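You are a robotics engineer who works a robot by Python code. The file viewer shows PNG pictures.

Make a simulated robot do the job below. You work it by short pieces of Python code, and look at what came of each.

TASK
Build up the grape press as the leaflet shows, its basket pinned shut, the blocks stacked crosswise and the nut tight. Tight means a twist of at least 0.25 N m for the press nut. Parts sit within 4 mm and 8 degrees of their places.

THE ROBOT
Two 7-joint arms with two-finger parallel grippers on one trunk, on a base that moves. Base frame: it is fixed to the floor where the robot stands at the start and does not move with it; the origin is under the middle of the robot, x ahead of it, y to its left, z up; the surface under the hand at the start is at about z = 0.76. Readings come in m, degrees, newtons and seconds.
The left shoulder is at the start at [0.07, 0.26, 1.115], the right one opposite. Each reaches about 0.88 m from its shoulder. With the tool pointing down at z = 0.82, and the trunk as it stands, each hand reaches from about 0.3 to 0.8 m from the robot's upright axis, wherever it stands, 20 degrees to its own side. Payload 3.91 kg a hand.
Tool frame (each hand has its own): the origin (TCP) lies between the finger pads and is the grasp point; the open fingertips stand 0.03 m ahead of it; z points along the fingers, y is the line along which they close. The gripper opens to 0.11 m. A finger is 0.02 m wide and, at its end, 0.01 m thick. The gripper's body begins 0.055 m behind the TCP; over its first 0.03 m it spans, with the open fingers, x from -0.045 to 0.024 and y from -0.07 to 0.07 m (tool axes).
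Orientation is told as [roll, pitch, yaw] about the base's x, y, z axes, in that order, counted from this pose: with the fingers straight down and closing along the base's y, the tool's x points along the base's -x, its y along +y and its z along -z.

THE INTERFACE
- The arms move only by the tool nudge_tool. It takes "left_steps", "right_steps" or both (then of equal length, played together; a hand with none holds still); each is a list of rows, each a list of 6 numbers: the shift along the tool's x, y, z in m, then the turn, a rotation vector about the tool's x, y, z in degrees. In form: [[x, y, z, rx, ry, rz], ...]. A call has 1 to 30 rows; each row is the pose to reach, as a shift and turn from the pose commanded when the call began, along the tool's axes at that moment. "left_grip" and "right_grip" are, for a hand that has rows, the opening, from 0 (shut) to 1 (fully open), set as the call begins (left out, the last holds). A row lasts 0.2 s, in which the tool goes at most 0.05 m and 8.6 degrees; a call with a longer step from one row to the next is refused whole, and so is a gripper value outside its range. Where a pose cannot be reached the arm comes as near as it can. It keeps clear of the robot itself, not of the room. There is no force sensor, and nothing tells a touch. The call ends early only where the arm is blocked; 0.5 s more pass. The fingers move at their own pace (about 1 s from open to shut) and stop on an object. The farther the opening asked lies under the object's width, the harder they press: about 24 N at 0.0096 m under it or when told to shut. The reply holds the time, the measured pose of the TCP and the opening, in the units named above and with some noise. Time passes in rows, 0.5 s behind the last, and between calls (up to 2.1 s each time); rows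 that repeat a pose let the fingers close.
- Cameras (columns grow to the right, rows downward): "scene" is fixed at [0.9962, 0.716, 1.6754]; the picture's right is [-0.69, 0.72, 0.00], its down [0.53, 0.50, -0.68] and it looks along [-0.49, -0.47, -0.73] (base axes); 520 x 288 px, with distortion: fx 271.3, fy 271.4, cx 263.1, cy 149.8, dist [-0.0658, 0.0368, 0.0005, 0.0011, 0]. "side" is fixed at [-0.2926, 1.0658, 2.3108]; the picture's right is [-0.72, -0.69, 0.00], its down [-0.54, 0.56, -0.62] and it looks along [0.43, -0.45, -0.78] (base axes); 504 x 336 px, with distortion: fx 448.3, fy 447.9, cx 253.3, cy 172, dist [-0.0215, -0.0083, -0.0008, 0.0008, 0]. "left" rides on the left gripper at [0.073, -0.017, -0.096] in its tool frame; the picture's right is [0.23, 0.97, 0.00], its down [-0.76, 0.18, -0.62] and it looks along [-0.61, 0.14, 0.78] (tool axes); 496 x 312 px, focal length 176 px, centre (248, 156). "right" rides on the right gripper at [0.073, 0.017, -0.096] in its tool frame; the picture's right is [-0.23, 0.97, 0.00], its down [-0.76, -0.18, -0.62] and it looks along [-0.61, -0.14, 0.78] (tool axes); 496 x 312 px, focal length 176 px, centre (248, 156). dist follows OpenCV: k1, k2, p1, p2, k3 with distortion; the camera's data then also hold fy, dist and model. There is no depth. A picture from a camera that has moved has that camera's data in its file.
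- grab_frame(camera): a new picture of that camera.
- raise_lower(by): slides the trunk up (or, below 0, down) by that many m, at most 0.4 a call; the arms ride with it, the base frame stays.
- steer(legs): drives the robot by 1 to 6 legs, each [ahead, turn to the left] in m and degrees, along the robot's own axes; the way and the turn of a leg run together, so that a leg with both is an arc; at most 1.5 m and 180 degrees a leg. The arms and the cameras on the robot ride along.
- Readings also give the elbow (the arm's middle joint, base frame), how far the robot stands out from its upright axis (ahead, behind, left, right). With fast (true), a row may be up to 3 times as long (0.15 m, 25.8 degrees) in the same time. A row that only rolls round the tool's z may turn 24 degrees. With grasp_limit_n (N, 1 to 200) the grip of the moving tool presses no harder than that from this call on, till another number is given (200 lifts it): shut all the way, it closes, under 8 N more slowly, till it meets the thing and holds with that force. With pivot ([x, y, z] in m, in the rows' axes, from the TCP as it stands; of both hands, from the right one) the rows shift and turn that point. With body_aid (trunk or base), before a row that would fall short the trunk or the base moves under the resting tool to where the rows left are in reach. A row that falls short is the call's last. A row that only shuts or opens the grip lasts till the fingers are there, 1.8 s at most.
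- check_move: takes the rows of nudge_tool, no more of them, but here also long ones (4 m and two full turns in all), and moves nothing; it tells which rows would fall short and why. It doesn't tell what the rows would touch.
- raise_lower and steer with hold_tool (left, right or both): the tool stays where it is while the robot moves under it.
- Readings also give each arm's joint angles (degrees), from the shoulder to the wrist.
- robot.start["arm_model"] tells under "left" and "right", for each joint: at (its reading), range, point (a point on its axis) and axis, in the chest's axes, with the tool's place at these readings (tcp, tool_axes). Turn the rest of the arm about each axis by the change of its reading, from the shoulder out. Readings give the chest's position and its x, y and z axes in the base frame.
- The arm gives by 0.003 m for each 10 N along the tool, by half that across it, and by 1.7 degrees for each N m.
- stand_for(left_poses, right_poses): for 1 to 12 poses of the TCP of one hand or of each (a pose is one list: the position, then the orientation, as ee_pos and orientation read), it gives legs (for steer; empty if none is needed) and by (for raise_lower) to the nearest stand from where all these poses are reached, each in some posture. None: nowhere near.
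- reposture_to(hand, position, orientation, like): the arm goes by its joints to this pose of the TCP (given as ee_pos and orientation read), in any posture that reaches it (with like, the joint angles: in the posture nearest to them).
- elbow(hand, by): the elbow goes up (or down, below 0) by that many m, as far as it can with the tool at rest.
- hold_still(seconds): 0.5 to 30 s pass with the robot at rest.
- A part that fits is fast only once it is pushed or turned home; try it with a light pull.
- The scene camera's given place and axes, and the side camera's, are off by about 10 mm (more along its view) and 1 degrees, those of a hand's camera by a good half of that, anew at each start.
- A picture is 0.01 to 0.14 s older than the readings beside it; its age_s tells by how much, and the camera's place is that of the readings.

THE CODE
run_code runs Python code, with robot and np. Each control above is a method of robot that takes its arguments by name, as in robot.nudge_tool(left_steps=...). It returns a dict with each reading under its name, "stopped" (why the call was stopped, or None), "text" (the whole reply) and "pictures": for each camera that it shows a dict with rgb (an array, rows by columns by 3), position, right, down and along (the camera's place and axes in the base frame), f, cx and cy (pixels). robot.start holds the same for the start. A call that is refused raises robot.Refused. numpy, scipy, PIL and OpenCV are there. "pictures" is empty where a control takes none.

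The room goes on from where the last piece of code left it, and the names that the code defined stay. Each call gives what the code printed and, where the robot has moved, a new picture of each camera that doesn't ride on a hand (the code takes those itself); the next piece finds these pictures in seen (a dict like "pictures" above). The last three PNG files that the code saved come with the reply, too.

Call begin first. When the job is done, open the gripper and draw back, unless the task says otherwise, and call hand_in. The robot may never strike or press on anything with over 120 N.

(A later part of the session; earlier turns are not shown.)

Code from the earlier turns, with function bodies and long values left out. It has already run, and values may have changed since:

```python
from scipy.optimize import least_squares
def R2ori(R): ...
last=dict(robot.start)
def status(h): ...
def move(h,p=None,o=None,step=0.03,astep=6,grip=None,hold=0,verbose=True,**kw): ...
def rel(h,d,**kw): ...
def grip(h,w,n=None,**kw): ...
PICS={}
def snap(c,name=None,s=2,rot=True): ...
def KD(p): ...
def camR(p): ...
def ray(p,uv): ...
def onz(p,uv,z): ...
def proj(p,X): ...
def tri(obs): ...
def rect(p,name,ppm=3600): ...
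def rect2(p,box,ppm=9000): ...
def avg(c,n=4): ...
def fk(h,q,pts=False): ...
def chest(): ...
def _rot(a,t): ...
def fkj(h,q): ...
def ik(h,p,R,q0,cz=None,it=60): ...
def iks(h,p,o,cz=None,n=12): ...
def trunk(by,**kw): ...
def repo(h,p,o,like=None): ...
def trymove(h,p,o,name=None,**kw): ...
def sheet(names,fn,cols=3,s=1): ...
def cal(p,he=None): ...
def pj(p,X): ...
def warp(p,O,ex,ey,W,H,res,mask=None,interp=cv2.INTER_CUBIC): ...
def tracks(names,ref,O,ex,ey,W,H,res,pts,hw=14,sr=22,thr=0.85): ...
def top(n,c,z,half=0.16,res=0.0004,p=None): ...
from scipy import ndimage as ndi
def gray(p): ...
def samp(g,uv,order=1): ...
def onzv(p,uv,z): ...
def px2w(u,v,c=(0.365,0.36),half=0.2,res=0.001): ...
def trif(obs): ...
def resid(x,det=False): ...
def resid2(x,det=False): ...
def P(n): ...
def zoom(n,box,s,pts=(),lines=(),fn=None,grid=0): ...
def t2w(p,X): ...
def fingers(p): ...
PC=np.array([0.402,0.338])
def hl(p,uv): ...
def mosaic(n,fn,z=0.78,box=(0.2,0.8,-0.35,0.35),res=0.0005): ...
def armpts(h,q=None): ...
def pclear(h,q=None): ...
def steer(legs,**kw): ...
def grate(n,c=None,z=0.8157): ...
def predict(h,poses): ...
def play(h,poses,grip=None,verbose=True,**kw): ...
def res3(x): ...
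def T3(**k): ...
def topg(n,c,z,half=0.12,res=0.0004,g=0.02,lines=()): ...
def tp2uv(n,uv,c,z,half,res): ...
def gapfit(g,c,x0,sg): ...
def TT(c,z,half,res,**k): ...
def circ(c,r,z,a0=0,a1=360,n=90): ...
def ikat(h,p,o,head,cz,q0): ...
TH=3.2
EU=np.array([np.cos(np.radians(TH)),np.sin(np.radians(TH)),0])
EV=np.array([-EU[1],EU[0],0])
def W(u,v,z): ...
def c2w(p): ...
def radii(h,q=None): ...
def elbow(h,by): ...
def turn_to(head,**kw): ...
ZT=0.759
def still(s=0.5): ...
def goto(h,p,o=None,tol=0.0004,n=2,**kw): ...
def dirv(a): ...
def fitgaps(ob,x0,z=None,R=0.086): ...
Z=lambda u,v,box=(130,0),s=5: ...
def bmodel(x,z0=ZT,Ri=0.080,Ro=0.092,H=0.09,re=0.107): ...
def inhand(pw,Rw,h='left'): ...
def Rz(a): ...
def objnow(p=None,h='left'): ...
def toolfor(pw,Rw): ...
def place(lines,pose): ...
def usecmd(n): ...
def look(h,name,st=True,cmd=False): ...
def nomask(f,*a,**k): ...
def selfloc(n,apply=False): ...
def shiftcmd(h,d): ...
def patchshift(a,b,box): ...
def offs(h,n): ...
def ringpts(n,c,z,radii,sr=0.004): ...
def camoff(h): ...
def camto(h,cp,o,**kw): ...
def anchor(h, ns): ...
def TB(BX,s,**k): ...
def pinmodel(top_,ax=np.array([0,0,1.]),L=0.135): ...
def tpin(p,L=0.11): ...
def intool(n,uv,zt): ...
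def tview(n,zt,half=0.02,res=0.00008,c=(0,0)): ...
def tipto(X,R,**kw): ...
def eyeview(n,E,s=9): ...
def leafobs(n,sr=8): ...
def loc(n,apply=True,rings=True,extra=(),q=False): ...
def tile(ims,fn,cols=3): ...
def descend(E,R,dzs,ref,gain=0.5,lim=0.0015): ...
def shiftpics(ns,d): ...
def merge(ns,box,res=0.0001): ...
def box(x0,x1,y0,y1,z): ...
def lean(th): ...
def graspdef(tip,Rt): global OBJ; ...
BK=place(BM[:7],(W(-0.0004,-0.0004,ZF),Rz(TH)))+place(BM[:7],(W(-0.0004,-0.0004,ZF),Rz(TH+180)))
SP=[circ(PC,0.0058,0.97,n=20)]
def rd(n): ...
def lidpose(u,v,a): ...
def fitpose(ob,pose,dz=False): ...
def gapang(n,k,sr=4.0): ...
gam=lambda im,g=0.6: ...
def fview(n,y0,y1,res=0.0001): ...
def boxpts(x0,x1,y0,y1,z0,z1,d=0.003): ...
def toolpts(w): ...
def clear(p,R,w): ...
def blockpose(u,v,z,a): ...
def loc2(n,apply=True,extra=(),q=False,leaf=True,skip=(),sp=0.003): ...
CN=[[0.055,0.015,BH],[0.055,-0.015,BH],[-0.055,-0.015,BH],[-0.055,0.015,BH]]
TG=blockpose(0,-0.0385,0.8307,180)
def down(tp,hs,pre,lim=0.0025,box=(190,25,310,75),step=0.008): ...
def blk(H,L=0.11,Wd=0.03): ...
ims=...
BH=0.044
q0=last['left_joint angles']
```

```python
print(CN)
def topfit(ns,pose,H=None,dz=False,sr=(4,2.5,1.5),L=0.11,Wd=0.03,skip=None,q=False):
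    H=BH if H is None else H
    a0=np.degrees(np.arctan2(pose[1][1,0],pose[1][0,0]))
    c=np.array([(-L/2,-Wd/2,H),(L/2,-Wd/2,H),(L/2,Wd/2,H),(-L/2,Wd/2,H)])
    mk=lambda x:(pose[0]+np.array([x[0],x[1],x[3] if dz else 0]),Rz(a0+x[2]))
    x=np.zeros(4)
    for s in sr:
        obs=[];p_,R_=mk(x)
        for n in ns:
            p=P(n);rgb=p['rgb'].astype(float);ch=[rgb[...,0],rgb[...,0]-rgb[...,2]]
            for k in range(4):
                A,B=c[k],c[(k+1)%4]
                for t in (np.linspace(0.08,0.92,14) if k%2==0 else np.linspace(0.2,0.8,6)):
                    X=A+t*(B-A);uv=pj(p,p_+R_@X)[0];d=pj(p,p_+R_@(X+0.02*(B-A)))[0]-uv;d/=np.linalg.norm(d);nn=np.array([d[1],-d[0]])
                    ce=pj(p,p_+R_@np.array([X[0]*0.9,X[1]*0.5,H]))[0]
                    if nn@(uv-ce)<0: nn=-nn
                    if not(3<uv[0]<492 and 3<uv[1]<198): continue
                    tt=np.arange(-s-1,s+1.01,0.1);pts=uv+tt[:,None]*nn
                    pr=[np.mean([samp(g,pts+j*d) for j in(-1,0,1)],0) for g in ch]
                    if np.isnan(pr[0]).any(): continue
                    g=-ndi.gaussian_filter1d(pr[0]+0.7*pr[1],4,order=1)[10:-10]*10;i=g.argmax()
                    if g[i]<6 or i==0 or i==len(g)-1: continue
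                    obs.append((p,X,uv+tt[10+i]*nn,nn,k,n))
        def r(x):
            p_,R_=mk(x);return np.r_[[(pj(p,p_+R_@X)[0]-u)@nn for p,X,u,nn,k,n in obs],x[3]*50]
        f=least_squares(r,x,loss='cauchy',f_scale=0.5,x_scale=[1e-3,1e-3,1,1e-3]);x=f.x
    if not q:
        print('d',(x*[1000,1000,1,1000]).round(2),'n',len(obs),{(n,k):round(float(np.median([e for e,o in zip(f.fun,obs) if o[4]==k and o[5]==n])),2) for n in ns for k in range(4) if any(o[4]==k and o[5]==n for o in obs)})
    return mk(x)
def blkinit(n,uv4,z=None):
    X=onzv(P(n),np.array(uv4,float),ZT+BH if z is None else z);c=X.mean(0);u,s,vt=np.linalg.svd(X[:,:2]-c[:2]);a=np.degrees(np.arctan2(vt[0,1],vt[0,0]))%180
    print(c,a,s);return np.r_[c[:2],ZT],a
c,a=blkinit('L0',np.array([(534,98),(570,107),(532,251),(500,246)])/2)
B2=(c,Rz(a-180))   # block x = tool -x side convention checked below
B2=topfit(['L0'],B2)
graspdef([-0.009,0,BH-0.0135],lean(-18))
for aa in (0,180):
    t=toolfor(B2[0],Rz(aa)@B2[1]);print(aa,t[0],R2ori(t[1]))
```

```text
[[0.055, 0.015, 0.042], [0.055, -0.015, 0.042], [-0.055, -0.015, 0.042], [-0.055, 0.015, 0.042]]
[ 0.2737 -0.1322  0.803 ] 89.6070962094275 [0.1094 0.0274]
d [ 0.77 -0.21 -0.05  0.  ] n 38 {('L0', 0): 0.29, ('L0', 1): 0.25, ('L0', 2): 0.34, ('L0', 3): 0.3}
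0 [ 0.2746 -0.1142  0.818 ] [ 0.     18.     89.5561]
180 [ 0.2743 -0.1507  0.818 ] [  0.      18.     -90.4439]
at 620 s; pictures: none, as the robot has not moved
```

```python
tp=toolfor(*B2)
move('left',tp[0]+[0,0,0.09],tp[1]);look('left','L1',cmd=True)
move('left',tp[0]+[0,0,0.035],tp[1],step=0.015);look('left','L2',cmd=True)
print(rd('L1')*1000,rd('L2')*1000)
B2=topfit(['L0','L1','L2'],B2,dz=True);B2b=topfit(['L2'],B2)
BLK=blk(BH)[1:2]
tile([zoom(n,(130,0,380,210),3.5,lines=place(blk(BH),B2b)) for n in ['L1','L2']],'a.png',2)
```

```text
left t 621.2 pos [ 0.2726 -0.1151  0.9065] ori [ 0.  17.8 89.6] w 0.0662 q [85.4, -6.7, -126.1, 123.2, -48.6, -36.6, -41.9] err mm [-2.  -0.9 -1.5] stop None
left t 623.0 pos [ 0.275  -0.1174  0.8537] ori [-0.1 17.8 89.6] w 0.0662 q [75.7, -3.2, -126.7, 115.4, -46.4, -39.6, -53.6] err mm [ 0.4 -3.2  0.7] stop None
[-2.2081 -0.8163 -0.2103] [-0.0581 -1.7663  1.2897]
d [1.14 0.23 0.01 0.98] n 107 {('L0', 0): -0.3, ('L0', 1): 0.18, ('L0', 2): 1.01, ('L0', 3): 0.55, ('L1', 0): 0.01, ('L1', 1): 0.36, ('L1', 2): -0.89, ('L1', 3): 0.31, ('L2', 0): -0.34, ('L2', 2): -0.87, ('L2', 3): 0.12}
d [-0.09 -0.11 -0.15  0.  ] n 34 {('L2', 0): -0.29, ('L2', 2): -1.0, ('L2', 3): 0.01}
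at 624 s; pictures: scene, side, a.png
```

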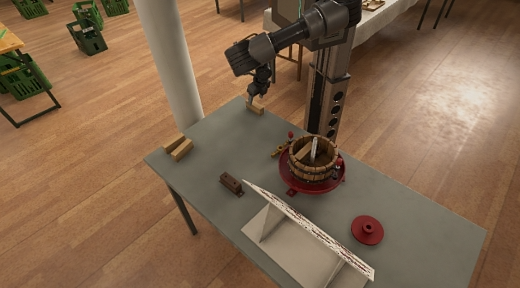

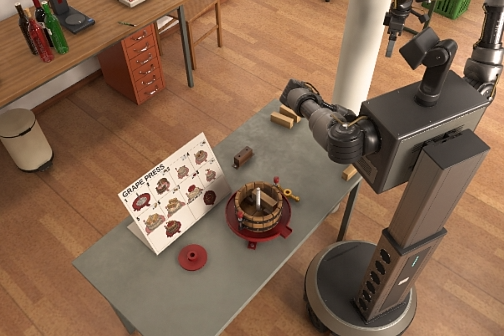

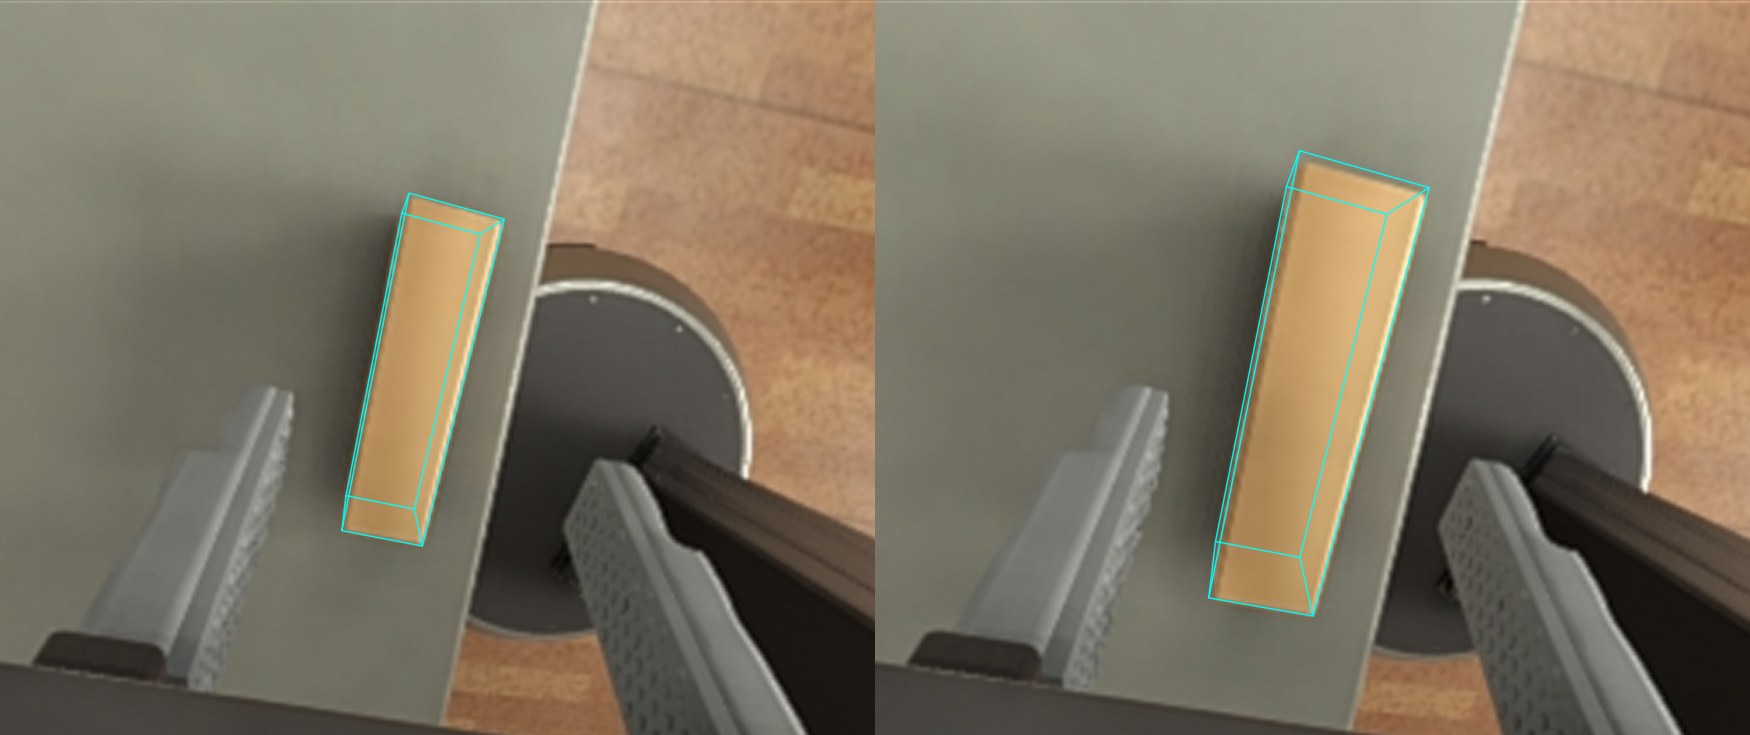

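```python
B2=(B2b[0]+[0,0.0006,-0.0007],B2b[1]);tp=toolfor(*B2)
move('left',tp[0],tp[1],step=0.01,grip=0.045/0.11);look('left','L3',cmd=True)
grip('left',0.0,n=35);look('left','L4',cmd=True)
rel('left',[0,0,0.02],step=0.008);rel('left',[0,0,0.10]);look('left','L5',cmd=True)
print(patchshift('L3','L4',(252,24,310,56)),patchshift('L4','L5',(252,24,310,56)),patchshift('H3','L5',(252,24,310,56)))
tile([zoom(n,(130,0,380,210),3.5,lines=place(BLK,objnow(PICS[n]))) for n in ['L3','L5']],'a.png',2)
```

```text
left t 624.9 pos [ 0.2757 -0.1135  0.8186] ori [-0.1 17.8 89.6] w 0.0453 q [69.1, 0.0, -125.6, 110.0, -44.1, -41.1, -63.1] err mm [-0.  -0.   0.3] stop None
left t 626.4 pos [ 0.2753 -0.1132  0.8187] ori [-0.1 17.9 89.6] w 0.0295 q [69.1, 0.0, -125.7, 110.1, -44.2, -41.2, -63.0] err mm [-0.4  0.3  0.4] stop None
left t 627.9 pos [ 0.2749 -0.1152  0.8395] ori [ 0.  17.8 89.6] w 0.0295 q [71.3, -0.4, -124.3, 113.2, -47.5, -40.9, -58.8] err mm [-0.8 -1.7  1.2] stop None
left t 629.1 pos [ 0.2755 -0.1147  0.9396] ori [-0.1 17.8 89.6] w 0.0295 q [84.5, -3.8, -117.6, 126.7, -59.2, -35.0, -38.1] err mm [-0.2 -1.2  1.3] stop None
[-0.86 -0.93  0.99] [0.32 0.27 0.75] [8.     2.     0.3539]
at 630 s; pictures: scene, side, a.png
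```

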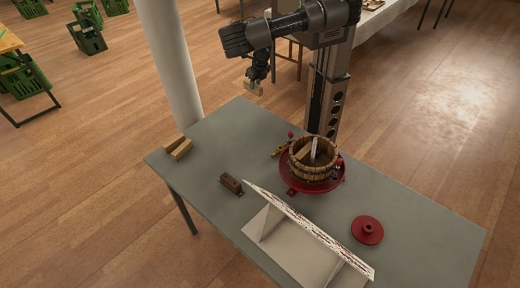

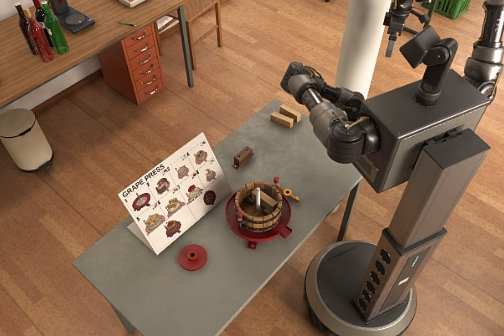

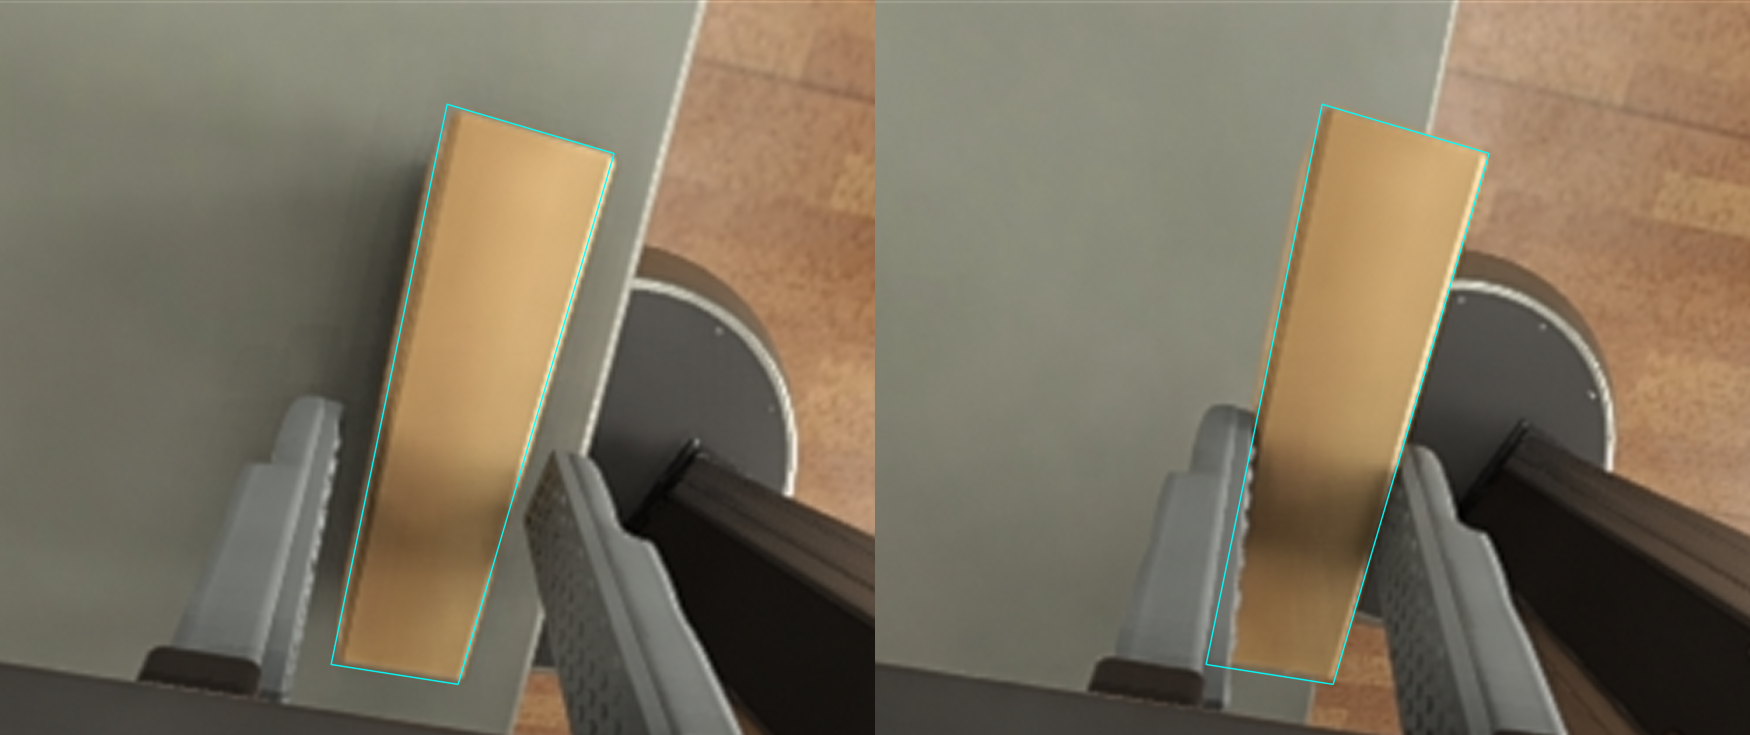

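```python
move('left',[0.36,-0.05,1.0])
trunk(0.08);turn_to(14)
TG=blockpose(0,0.0372,0.8330,0);tp=toolfor(*TG);print(tp[0],R2ori(tp[1]),clear(*tp,0.035))
move('left',tp[0]+[0,0,0.19],tp[1])
look('left','M0');look('left','M0b');anchor('left',['M0','M0b'])
x=loc2('M0',apply=False,leaf=False)
move('left',tp[0]+[0,0,0.14],tp[1],step=0.02);look('left','M1',cmd=True);x=loc2('M1',apply=False,leaf=False)
tile([zoom(n,(130,0,380,210),3.5,lines=BK+SP+place(BLK,objnow(PICS[n]))) for n in ('M0','M1')],'a.png',2)
```

```text
left t 631.3 pos [ 0.3587 -0.0518  1.0007] ori [-0.1 17.8 89.6] w 0.0295 q [94.0, 16.1, -114.3, 134.5, -56.3, -25.2, -50.4] err mm [-1.3 -1.8  0.7] stop None
chest [0.0013, -0.0009, 1.3979] None
base [0.0002, 0.0004, 14.3] [0.0018, -0.0, 1.3979] None
pillar 0.182 0.516
[0.3817 0.3741 0.892 ] [   0.    18.  -176.8] {'fing-sp': np.float64(1.1), 'fing-wall': np.float64(2.1), 'fing-hnd': np.float64(8.7), 'body-sp': np.float64(4.4)}
left t 637.5 pos [0.3816 0.3752 1.0804] ori [   0.2   18.1 -177. ] w 0.0295 q [98.8, 43.3, -120.0, 127.5, -59.8, -26.0, -22.8] err mm [-0.1  1.1 -1.6] stop None
anchor [-0.96  1.27 -1.79] [-0.11 -0.05 -0.13] sd [0.56 0.56 0.33]
M0 true-assumed mm [-0.98  1.2  -0.37] deg [ 0.    0.04 -0.14] n 0 gaps [0, 1, 2, 5, 6, 7, 8, 13] [ 0.   0.2 -0.1 -0.2  0.2  0.3 -0.2 -0. ]
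left t 639.7 pos [0.3829 0.374  1.0341] ori [   0.2   18.  -176.9] w 0.0295 q [91.4, 42.7, -120.4, 122.8, -55.3, -30.8, -28.2] err mm [ 1.2 -0.1  2.1] stop None
M1 true-assumed mm [-0.57  1.11 -0.4 ] deg [-0.03  0.04 -0.21] n 0 gaps [0, 1, 2, 3, 5, 6, 7, 8, 13] [ 0.1  0.3  0.  -0.2 -0.   0.   0.3 -0.1 -0.1]
at 640 s; pictures: scene, side, a.png
```

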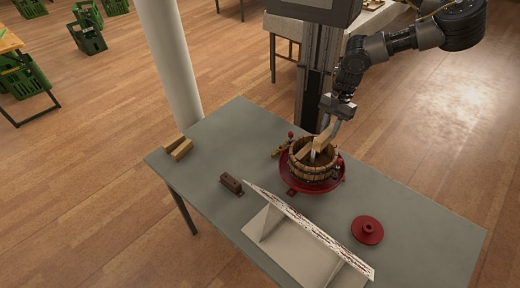

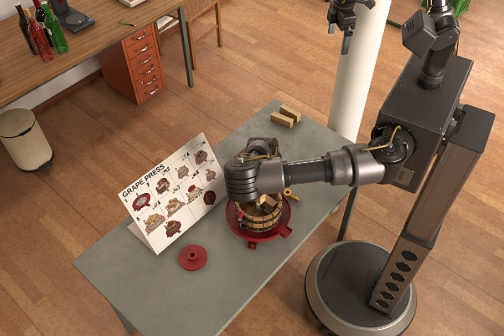

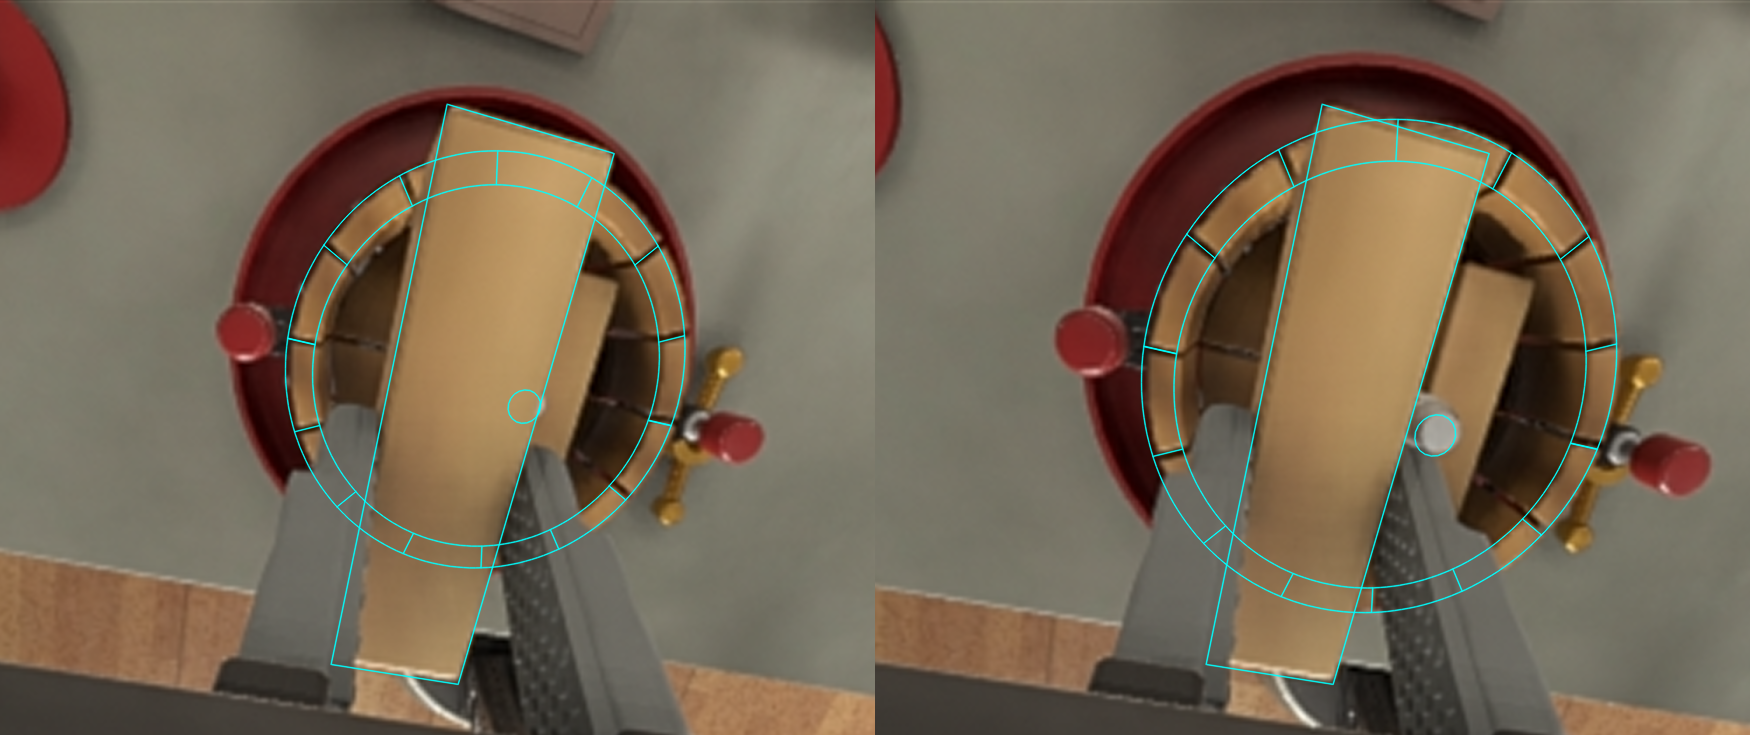

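```python
shiftcmd('left',np.array([-0.0007,0.0011,0.0]))
move('left',tp[0]+[0,0,0.10],tp[1],step=0.015,verbose=False)
ns=down(tp,[0.073,0.06,0.04,0.02,0.01],'N',box=(252,24,310,56))
tile([zoom(n,(130,0,380,210),3.5,lines=BK+SP+place(BLK,objnow(PICS[n]))) for n in (ns[0],ns[-1])],'a.png',2)
```

```text
N0 0.073 rd [ 0.9 -0.2  0.2] loc [ 0.2  0.2 -0.4] inhand [0.01 0.01 1.  ] w 0.0295
N1 0.06 rd [ 2.1 -0.4  0.6] loc [ 0.5  0.2 -0.4] inhand [ 0.56 -0.07  0.93] w 0.0295
N2 0.04 rd [ 1.5 -0.7  0.6] loc [ 0.6  0.1 -0.5] inhand [0.25 0.05 0.91] w 0.0295
N3 0.02 rd [ 0.3 -0.9  1.7] loc [ 0.2 -0.3 -0.3] inhand [0.28 0.01 0.9 ] w 0.0295
N4 0.01 rd [ 1.3 -1.1  0.1] loc [ 0.4 -0.  -0.5] inhand [0.46 0.19 0.9 ] w 0.0295
at 649 s; pictures: scene, side, a.png
```

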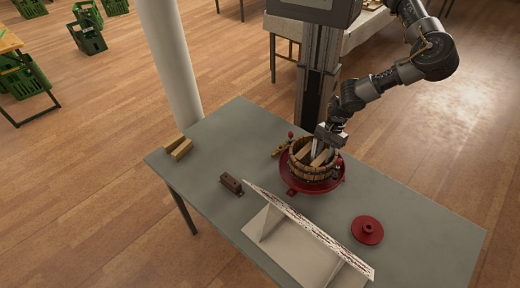

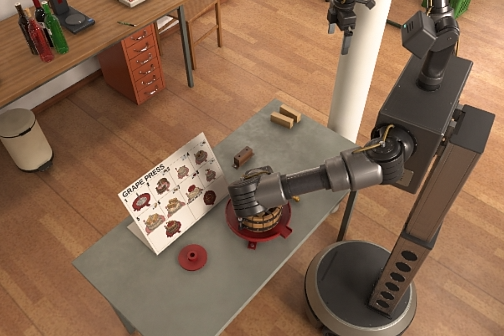

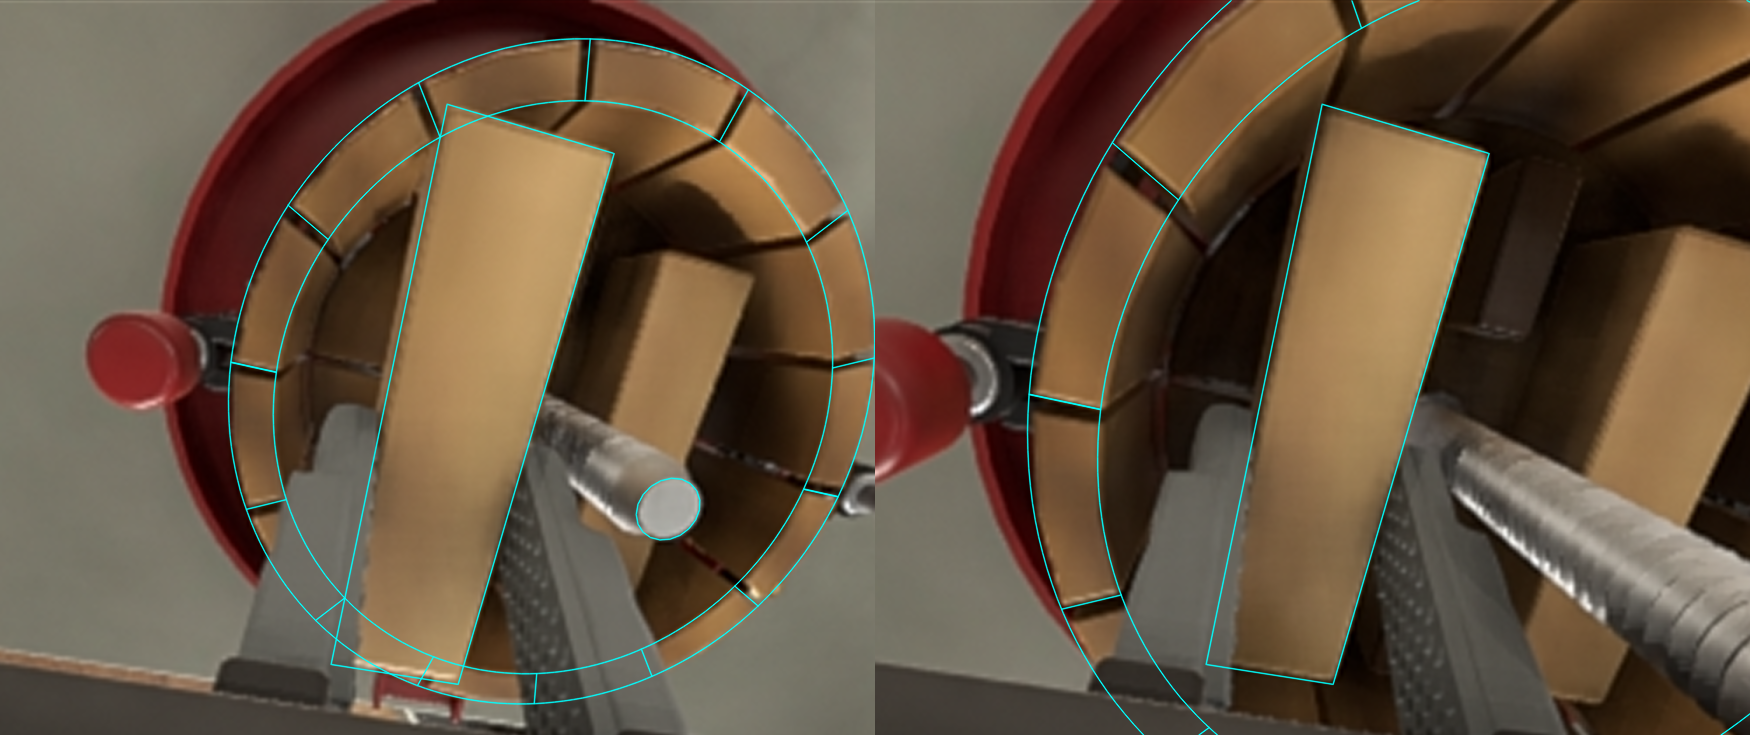

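```python
def touch(tp,hs,pre,bg=(140,80,185,140),ih=(252,24,310,56)):
    ns=[];rate=None
    for i,hh in enumerate(hs):
        move('left',tp[0]+[0,0,hh],tp[1],step=0.005,verbose=False)
        n=pre+str(i);look('left',n,cmd=True);ns.append(n);r=rd(n)
        if i:
            s=patchshift(ns[-2],n,bg);m=np.hypot(*s[:2])/(hs[i-1]-hh)/1000
            print(n,hh,'rd',(r*1000).round(1),'bg',s,'px/mm %.2f'%m,'inhand',patchshift(ns[0],n,ih))
            if rate is None: rate=m
            elif m<0.35*rate or r[2]>0.004: return hh
touch(tp,[0.008,0.005,0.003,0.001,-0.001,-0.003],'O')
```

```text
O1 0.005 rd [ 1.  -1.3  0.5] bg [-1.19  1.19  0.98] px/mm 0.56 inhand [0.06 0.14 1.  ]
O2 0.003 rd [ 2.  -1.2  0.5] bg [-0.81  1.02  0.99] px/mm 0.65 inhand [0.12 0.23 0.99]
O3 0.001 rd [ 1.2 -0.6  0.9] bg [-1.52  0.16  0.97] px/mm 0.76 inhand [0.13 0.2  0.99]
O4 -0.001 rd [ 1.4 -0.8  2.8] bg [-0.16  0.04  0.99] px/mm 0.08 inhand [0.14 0.22 0.99]
at 654 s; pictures: scene, side
```

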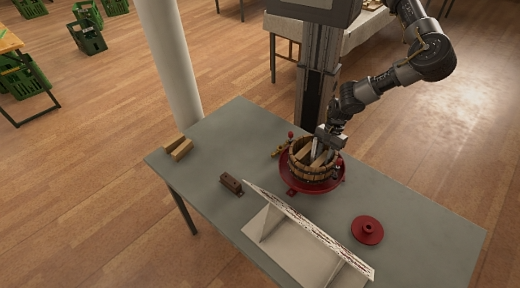

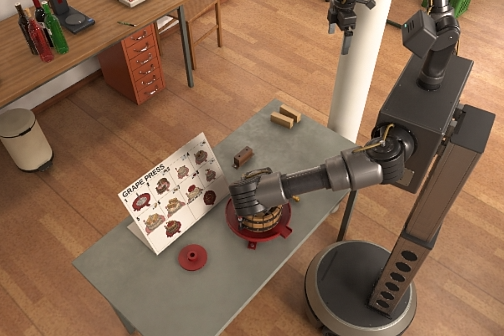

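```python
move('left',tp[0]+[0,0,0.0005],tp[1],verbose=False)
grip('left',0.035)
move('left',tp[0]+[0,0,0.022],tp[1],step=0.005,verbose=False)
move('left',tp[0]+[0,0,0.06],tp[1],step=0.01,verbose=False)
move('left',tp[0]+[0,0,0.13],tp[1],step=0.02)
move('left',[0.385,0.355,1.03],[0,18,-176.8],grip=0.9);look('left','P0',cmd=True);loc2('P0',leaf=False)
Lp=blockpose(0,0.0372,0.833,0);Lm=blockpose(0,-0.0385,0.833,0)
def uvz(B): d=B[0][:2]-PC;return (np.array([d@EU[:2],d@EV[:2],B[0][2]])*1000).round(1),round(np.degrees(np.arctan2(B[1][1,0],B[1][0,0]))-TH,1)
Lp=topfit(['P0'],Lp);Lm=topfit(['P0'],Lm);print(uvz(Lp),uvz(Lm))
zoom('P0',(130,0,380,210),5,lines=BK+SP+place(BLK,Lp)+place(BLK,Lm),fn='a.png');
```

```text
left t 655.3 pos [0.3829 0.3721 0.8926] ori [   0.    17.9 -176.9] w 0.0353 q [73.3, 38.7, -123.7, 104.4, -34.9, -35.8, -47.1] err mm [ 1.2 -2.   0.1] stop None
left t 659.1 pos [0.383  0.3721 1.022 ] ori [   0.   18. -177.] w 0.0353 q [89.5, 42.3, -120.4, 121.3, -54.1, -31.6, -29.6] err mm [ 1.3 -2.  -0. ] stop None
left t 660.2 pos [0.3867 0.3527 1.031 ] ori [   0.   18. -177.] w 0.0992 q [90.3, 38.9, -119.6, 122.4, -56.8, -31.7, -24.3] err mm [ 1.7 -2.3  1. ] stop None
P0 true-assumed mm [ 0.2  -0.5  -0.29] deg [-0.1   0.08 -0.04] n 0 gaps [0, 1, 2, 3, 4, 5, 6, 7, 8, 9, 10, 11, 12, 13] [ 0.5  0.3 -0.  -0.3 -0.3  0.1 -0.   0.8  0.4  0.  -0.1 -0.4 -0.3  0.4]
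d [ 0.48 -1.04 -0.02  0.  ] n 40 {('P0', 0): 0.09, ('P0', 1): 0.01, ('P0', 2): 0.09, ('P0', 3): -0.0}
d [ 0.29 -0.03  0.3   0.  ] n 37 {('P0', 0): 0.14, ('P0', 1): -0.05, ('P0', 2): 0.11, ('P0', 3): -0.05}
(array([  0.4,  36.1, 833. ]), np.float64(-0.0)) (array([  0.3, -38.5, 833. ]), np.float64(0.3))
at 661 s; pictures: scene, side, a.png
```

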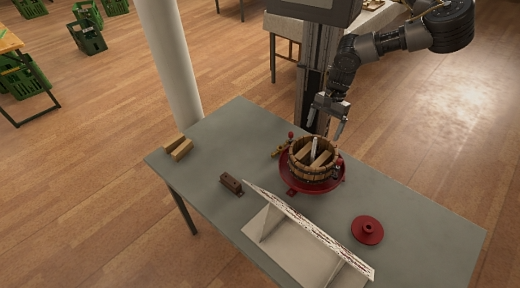

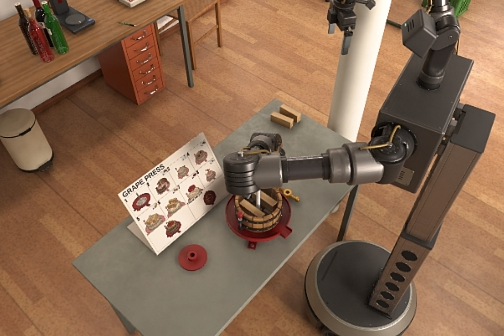

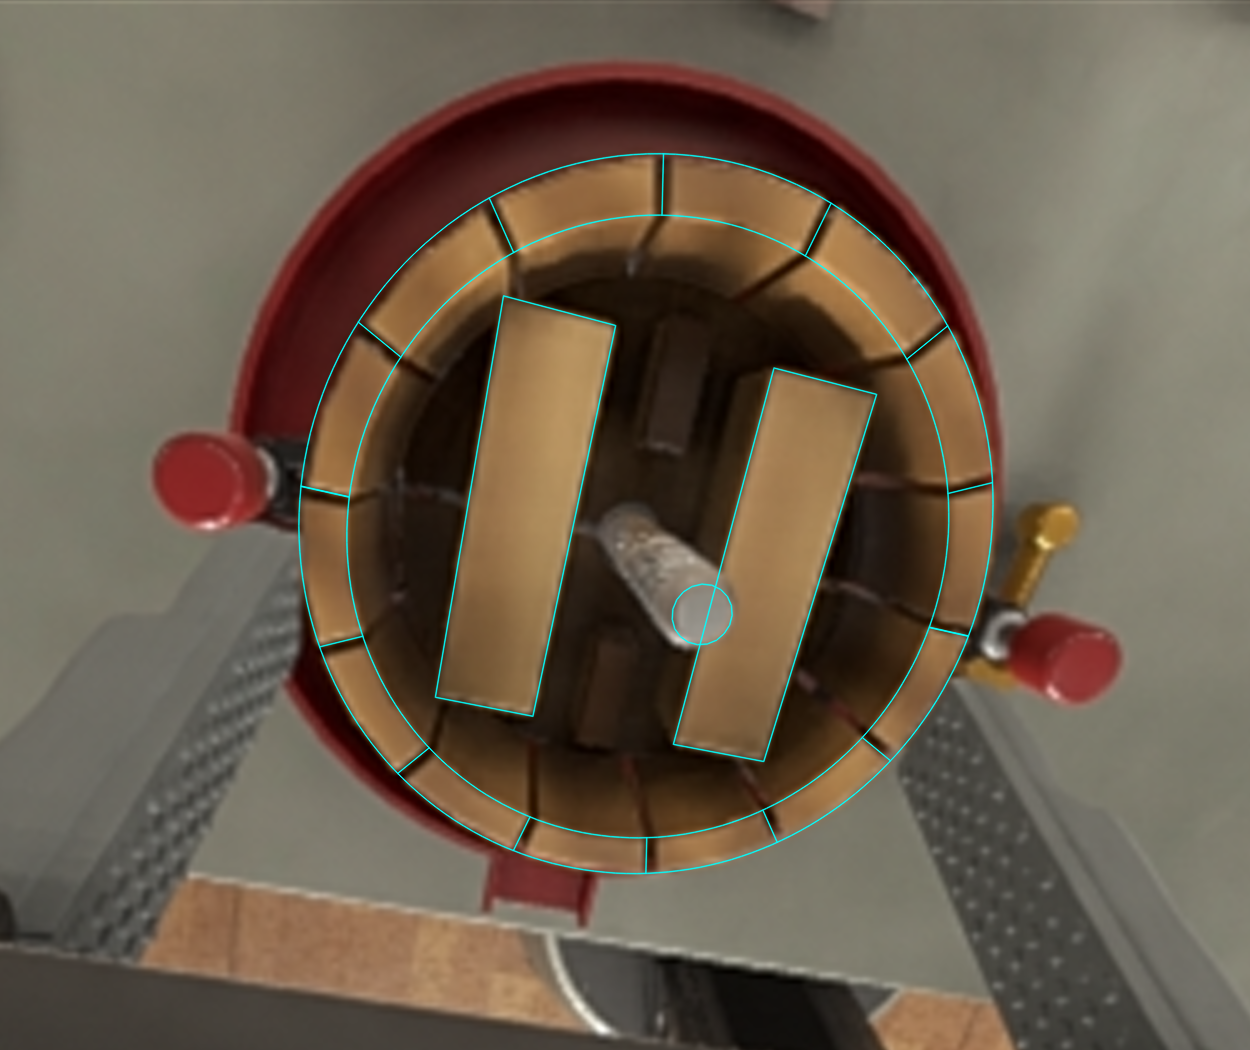

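```python
move('left',tp[0]+[0,0,0.13],tp[1],grip=0.036/0.11)
move('left',tp[0]+[0,0,0.06],tp[1],step=0.015,verbose=False)
move('left',tp[0]+[0,0,0.03],tp[1],step=0.008,verbose=False);look('left','Q0',cmd=True)
print(rd('Q0')*1000,loc2('Q0',leaf=False,apply=False)[:3]*1000)
Lq=topfit(['Q0'],Lp);print(uvz(Lq))
zoom('Q0',(130,0,380,210),4,lines=BK+SP+place(BLK,Lq),fn='a.png');
```

```text
left t 661.8 pos [0.3834 0.3719 1.0221] ori [   0.1   17.8 -176.9] w 0.0362 q [89.2, 42.4, -119.7, 121.2, -54.6, -31.5, -29.6] err mm [ 1.7 -2.2  0.1] stop None
Q0 true-assumed mm [-0.07  0.77 -0.66] deg [-0.01 -0.01 -0.37] n 0 gaps [0, 1, 2, 3, 6, 7] [ 0.1 -0.2  0.1 -0.  -0.   0.1]
[ 1.4355 -1.1775 -0.2103] [-0.0669  0.771  -0.6593]
d [0.74 0.01 0.27 0.  ] n 40 {('Q0', 0): 0.51, ('Q0', 1): -0.21, ('Q0', 2): 0.42, ('Q0', 3): -0.44}
(array([  1.2,  36.1, 833. ]), np.float64(0.3))
at 665 s; pictures: scene, side, a.png
```

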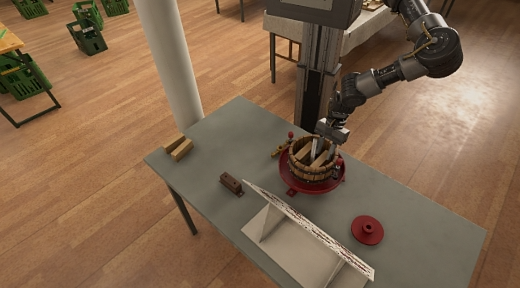

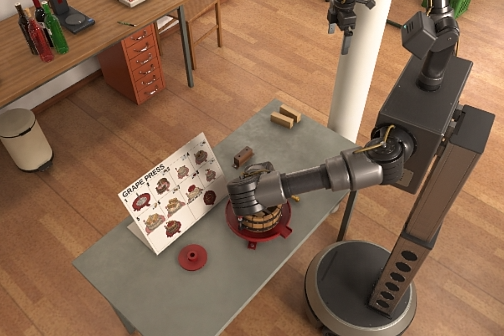

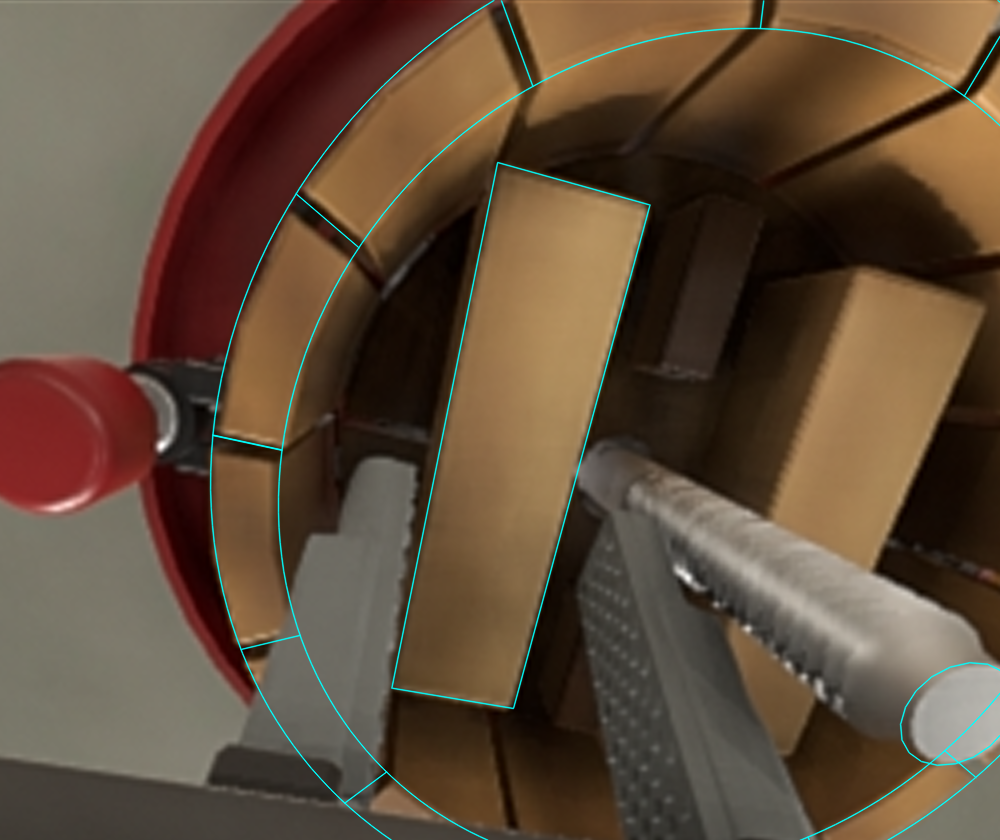

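```python
move('left',tp[0]+[0,0,0.001],tp[1],step=0.005,verbose=False);look('left','Q1',cmd=True);print(rd('Q1')*1000)
grip('left',0.0,n=15)
move('left',tp[0]+[0,0,0.003],tp[1],verbose=False)
tp2=(tp[0]+0.0008*EV-0.0004*EU,tp[1])
move('left',tp2[0]+[0,0,0.003],tp[1],verbose=False)
move('left',tp2[0]+[0,0,0.0005],tp[1],verbose=False);look('left','Q2',cmd=True)
grip('left',0.0345);look('left','Q3',cmd=True)
move('left',tp2[0]+[0,0,0.022],tp[1],step=0.005,verbose=False);look('left','Q4',cmd=True)
move('left',tp2[0]+[0,0,0.06],tp[1],step=0.01,verbose=False)
move('left',tp2[0]+[0,0,0.13],tp[1],step=0.02)
move('left',[0.385,0.355,1.03],[0,18,-176.8],grip=0.9);look('left','P1',cmd=True);loc2('P1',leaf=False)
print(uvz(topfit(['Q4'],Lp)))
Lp=topfit(['P1'],Lp);Lm=topfit(['P1'],Lm);print(uvz(Lp),uvz(Lm))
zoom('P1',(130,0,380,210),4,lines=BK+SP+place(BLK,Lp)+place(BLK,Lm),fn='a.png');
```

```text
[ 1.0355 -0.3775  0.5897]
left t 668.2 pos [0.3828 0.3733 0.8939] ori [   0.1   17.8 -176.9] w 0.0298 q [72.9, 39.4, -122.1, 104.8, -36.1, -35.9, -47.3] err mm [ 1.1 -0.8  0.9] stop None
left t 671.1 pos [0.383  0.3739 0.8933] ori [   0.1   17.8 -176.9] w 0.0347 q [72.8, 39.6, -122.1, 104.9, -36.1, -36.0, -47.5] err mm [ 1.8 -1.   0.8] stop None
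left t 676.0 pos [0.3824 0.3729 1.0227] ori [   0.1   18.  -176.9] w 0.0347 q [91.2, 42.4, -120.7, 122.4, -54.8, -30.8, -28.3] err mm [ 1.2 -2.   0.7] stop None
left t 677.2 pos [0.3849 0.3524 1.0315] ori [   0.2   17.9 -176.9] w 0.0986 q [92.0, 39.0, -120.0, 123.7, -57.5, -30.8, -22.9] err mm [-0.1 -2.6  1.5] stop None
P1 true-assumed mm [-1.03 -0.28 -0.25] deg [-0.1   0.11 -0.09] n 0 gaps [0, 1, 2, 3, 4, 5, 6, 7, 8, 9, 10, 11, 12, 13] [ 0.4  0.3 -0.  -0.3 -0.5 -0.   0.1  0.7  0.3 -0.  -0.1 -0.4 -0.2  0.3]
d [-0.96  1.36 -0.23  0.  ] n 37 {('Q4', 0): 0.29, ('Q4', 1): -0.2, ('Q4', 2): 0.61, ('Q4', 3): -0.45}
(array([ -0.5,  37.5, 833. ]), np.float64(-0.3))
d [-0.92  1.16 -0.1   0.  ] n 40 {('P1', 0): 0.07, ('P1', 1): 0.1, ('P1', 2): 0.06, ('P1', 3): 0.1}
d [-0.09  0.15 -0.08  0.  ] n 37 {('P1', 0): 0.1, ('P1', 1): 0.1, ('P1', 2): 0.1, ('P1', 3): 0.15}
(array([ -0.4,  37.3, 833. ]), np.float64(-0.1)) (array([  0.2, -38.4, 833. ]), np.float64(0.2))
at 678 s; pictures: scene, side, a.png
```

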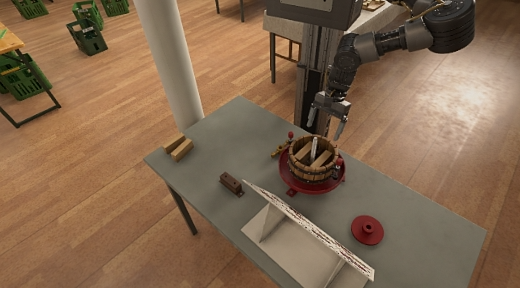

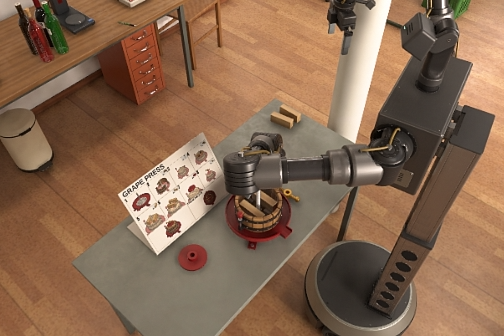

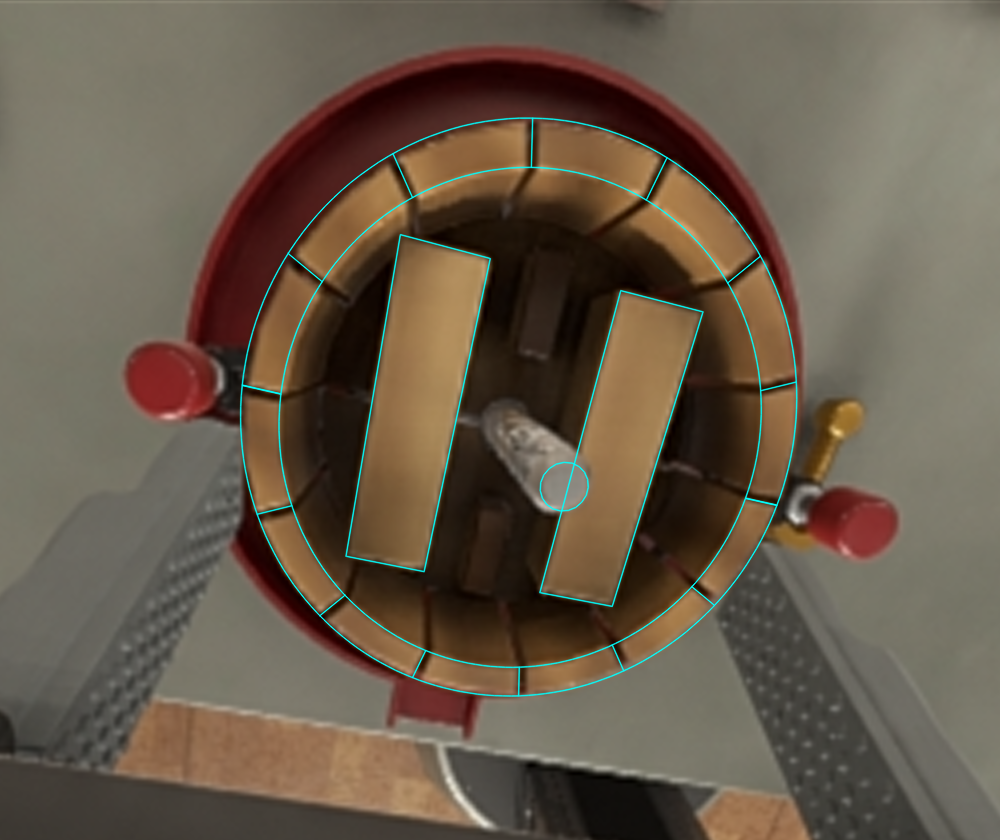

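```python
move('left',[0.40,0.28,1.09],[0,0,-140],grip=0.045/0.11)
move('left',[0.42,0.20,1.09],[0,0,-110])
for hd in(-35,-45): print(hd,ikat('left',[0.67,-0.15,0.82],[0,0,-170],hd,1.30,last['left_joint angles']),ikat('left',[0.67,-0.15,0.97],[0,0,-170],hd,1.30,last['left_joint angles']))
```

```text
left t 679.8 pos [0.4014 0.2775 1.0907] ori [  -0.1    0.  -139.8] w 0.0444 q [98.4, 24.1, -111.4, 115.2, -70.5, -0.4, 25.3] err mm [ 1.4 -2.5  0.7] stop None
left t 681.5 pos [0.422  0.1983 1.0893] ori [  -0.3   -0.1 -109.8] w 0.0444 q [98.0, 11.3, -111.3, 108.3, -68.9, 1.7, 61.6] err mm [ 2.  -1.7 -0.7] stop None
-35 (array([  72.,   13., -100.,   35.,  -67.,    1.,  -21.]), np.float64(0.0), 17, array([0.53, 0.02, 1.18])) (array([  93.,   21., -114.,   64.,  -70.,   12.,   -0.]), np.float64(0.0), 14, array([0.57, 0.05, 1.31]))
-45 (array([ 71.,  34., -99.,  60., -65.,  -4.,  -9.]), np.float64(0.0), 19, array([0.59, 0.04, 1.19])) (array([  94.,   39., -113.,   80.,  -70.,    7.,    7.]), np.float64(0.0), 14, array([0.61, 0.07, 1.31]))
at 682 s; pictures: scene, side
```

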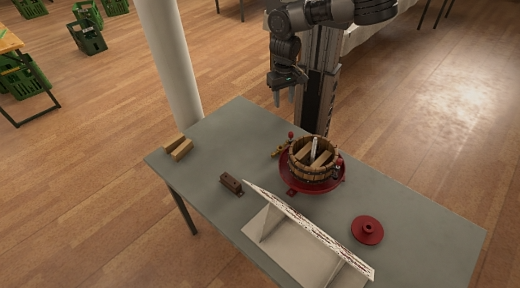

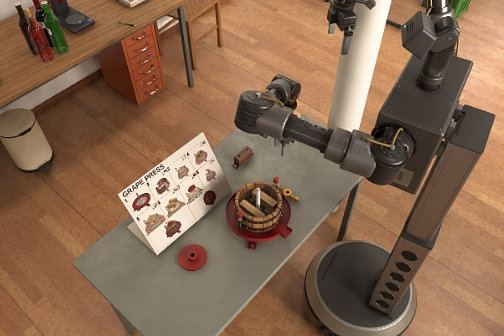

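```python
move('left',[0.35,0.34,1.09],[0,0,-112])
turn_to(-42);trunk(-0.09);status('left')
move('left',[0.64,-0.13,0.97],[0,0,-170])
look('left','R0');look('left','R0b');anchor('left',['R0','R0b'])
zoom('R0',(130,0,380,210),4,fn='a.png',grid=20);print(pclear('left'),pclear('right'))
```

```text
left t 683.2 pos [0.3507 0.3376 1.0894] ori [   0.1    0.1 -111.8] w 0.0444 q [100.4, 35.4, -115.6, 125.2, -69.1, -4.3, 51.2] err mm [ 0.7 -2.4 -0.6] stop None
base [-0.0009, -0.001, -41.7] [0.0007, -0.0007, 1.3981] None
pillar 0.247 0.227
chest [-0.0005, 0.0015, 1.3085] None
left t 688.0 pos [ 0.4772 -0.1013  1.0002] ori [   0.2    0.  -168.2] w 0.0444 q [100.4, 35.5, -115.7, 125.1, -68.9, -4.3, 50.4] err mm [0. 0. 0.] stop None
left t 689.7 pos [ 0.6409 -0.1301  0.9697] ori [  -0.3    0.  -170. ] w 0.0444 q [97.9, 35.4, -120.8, 87.4, -64.4, 7.6, 13.5] err mm [ 0.9 -0.1 -0.3] stop None
anchor [ 0.16 -0.16  0.4 ] [ 0.24 -0.02 -0.05] sd [1.04 0.42 0.65]
0.2221534032044275 0.2466495791317978
at 691 s; pictures: scene, side, a.png
```

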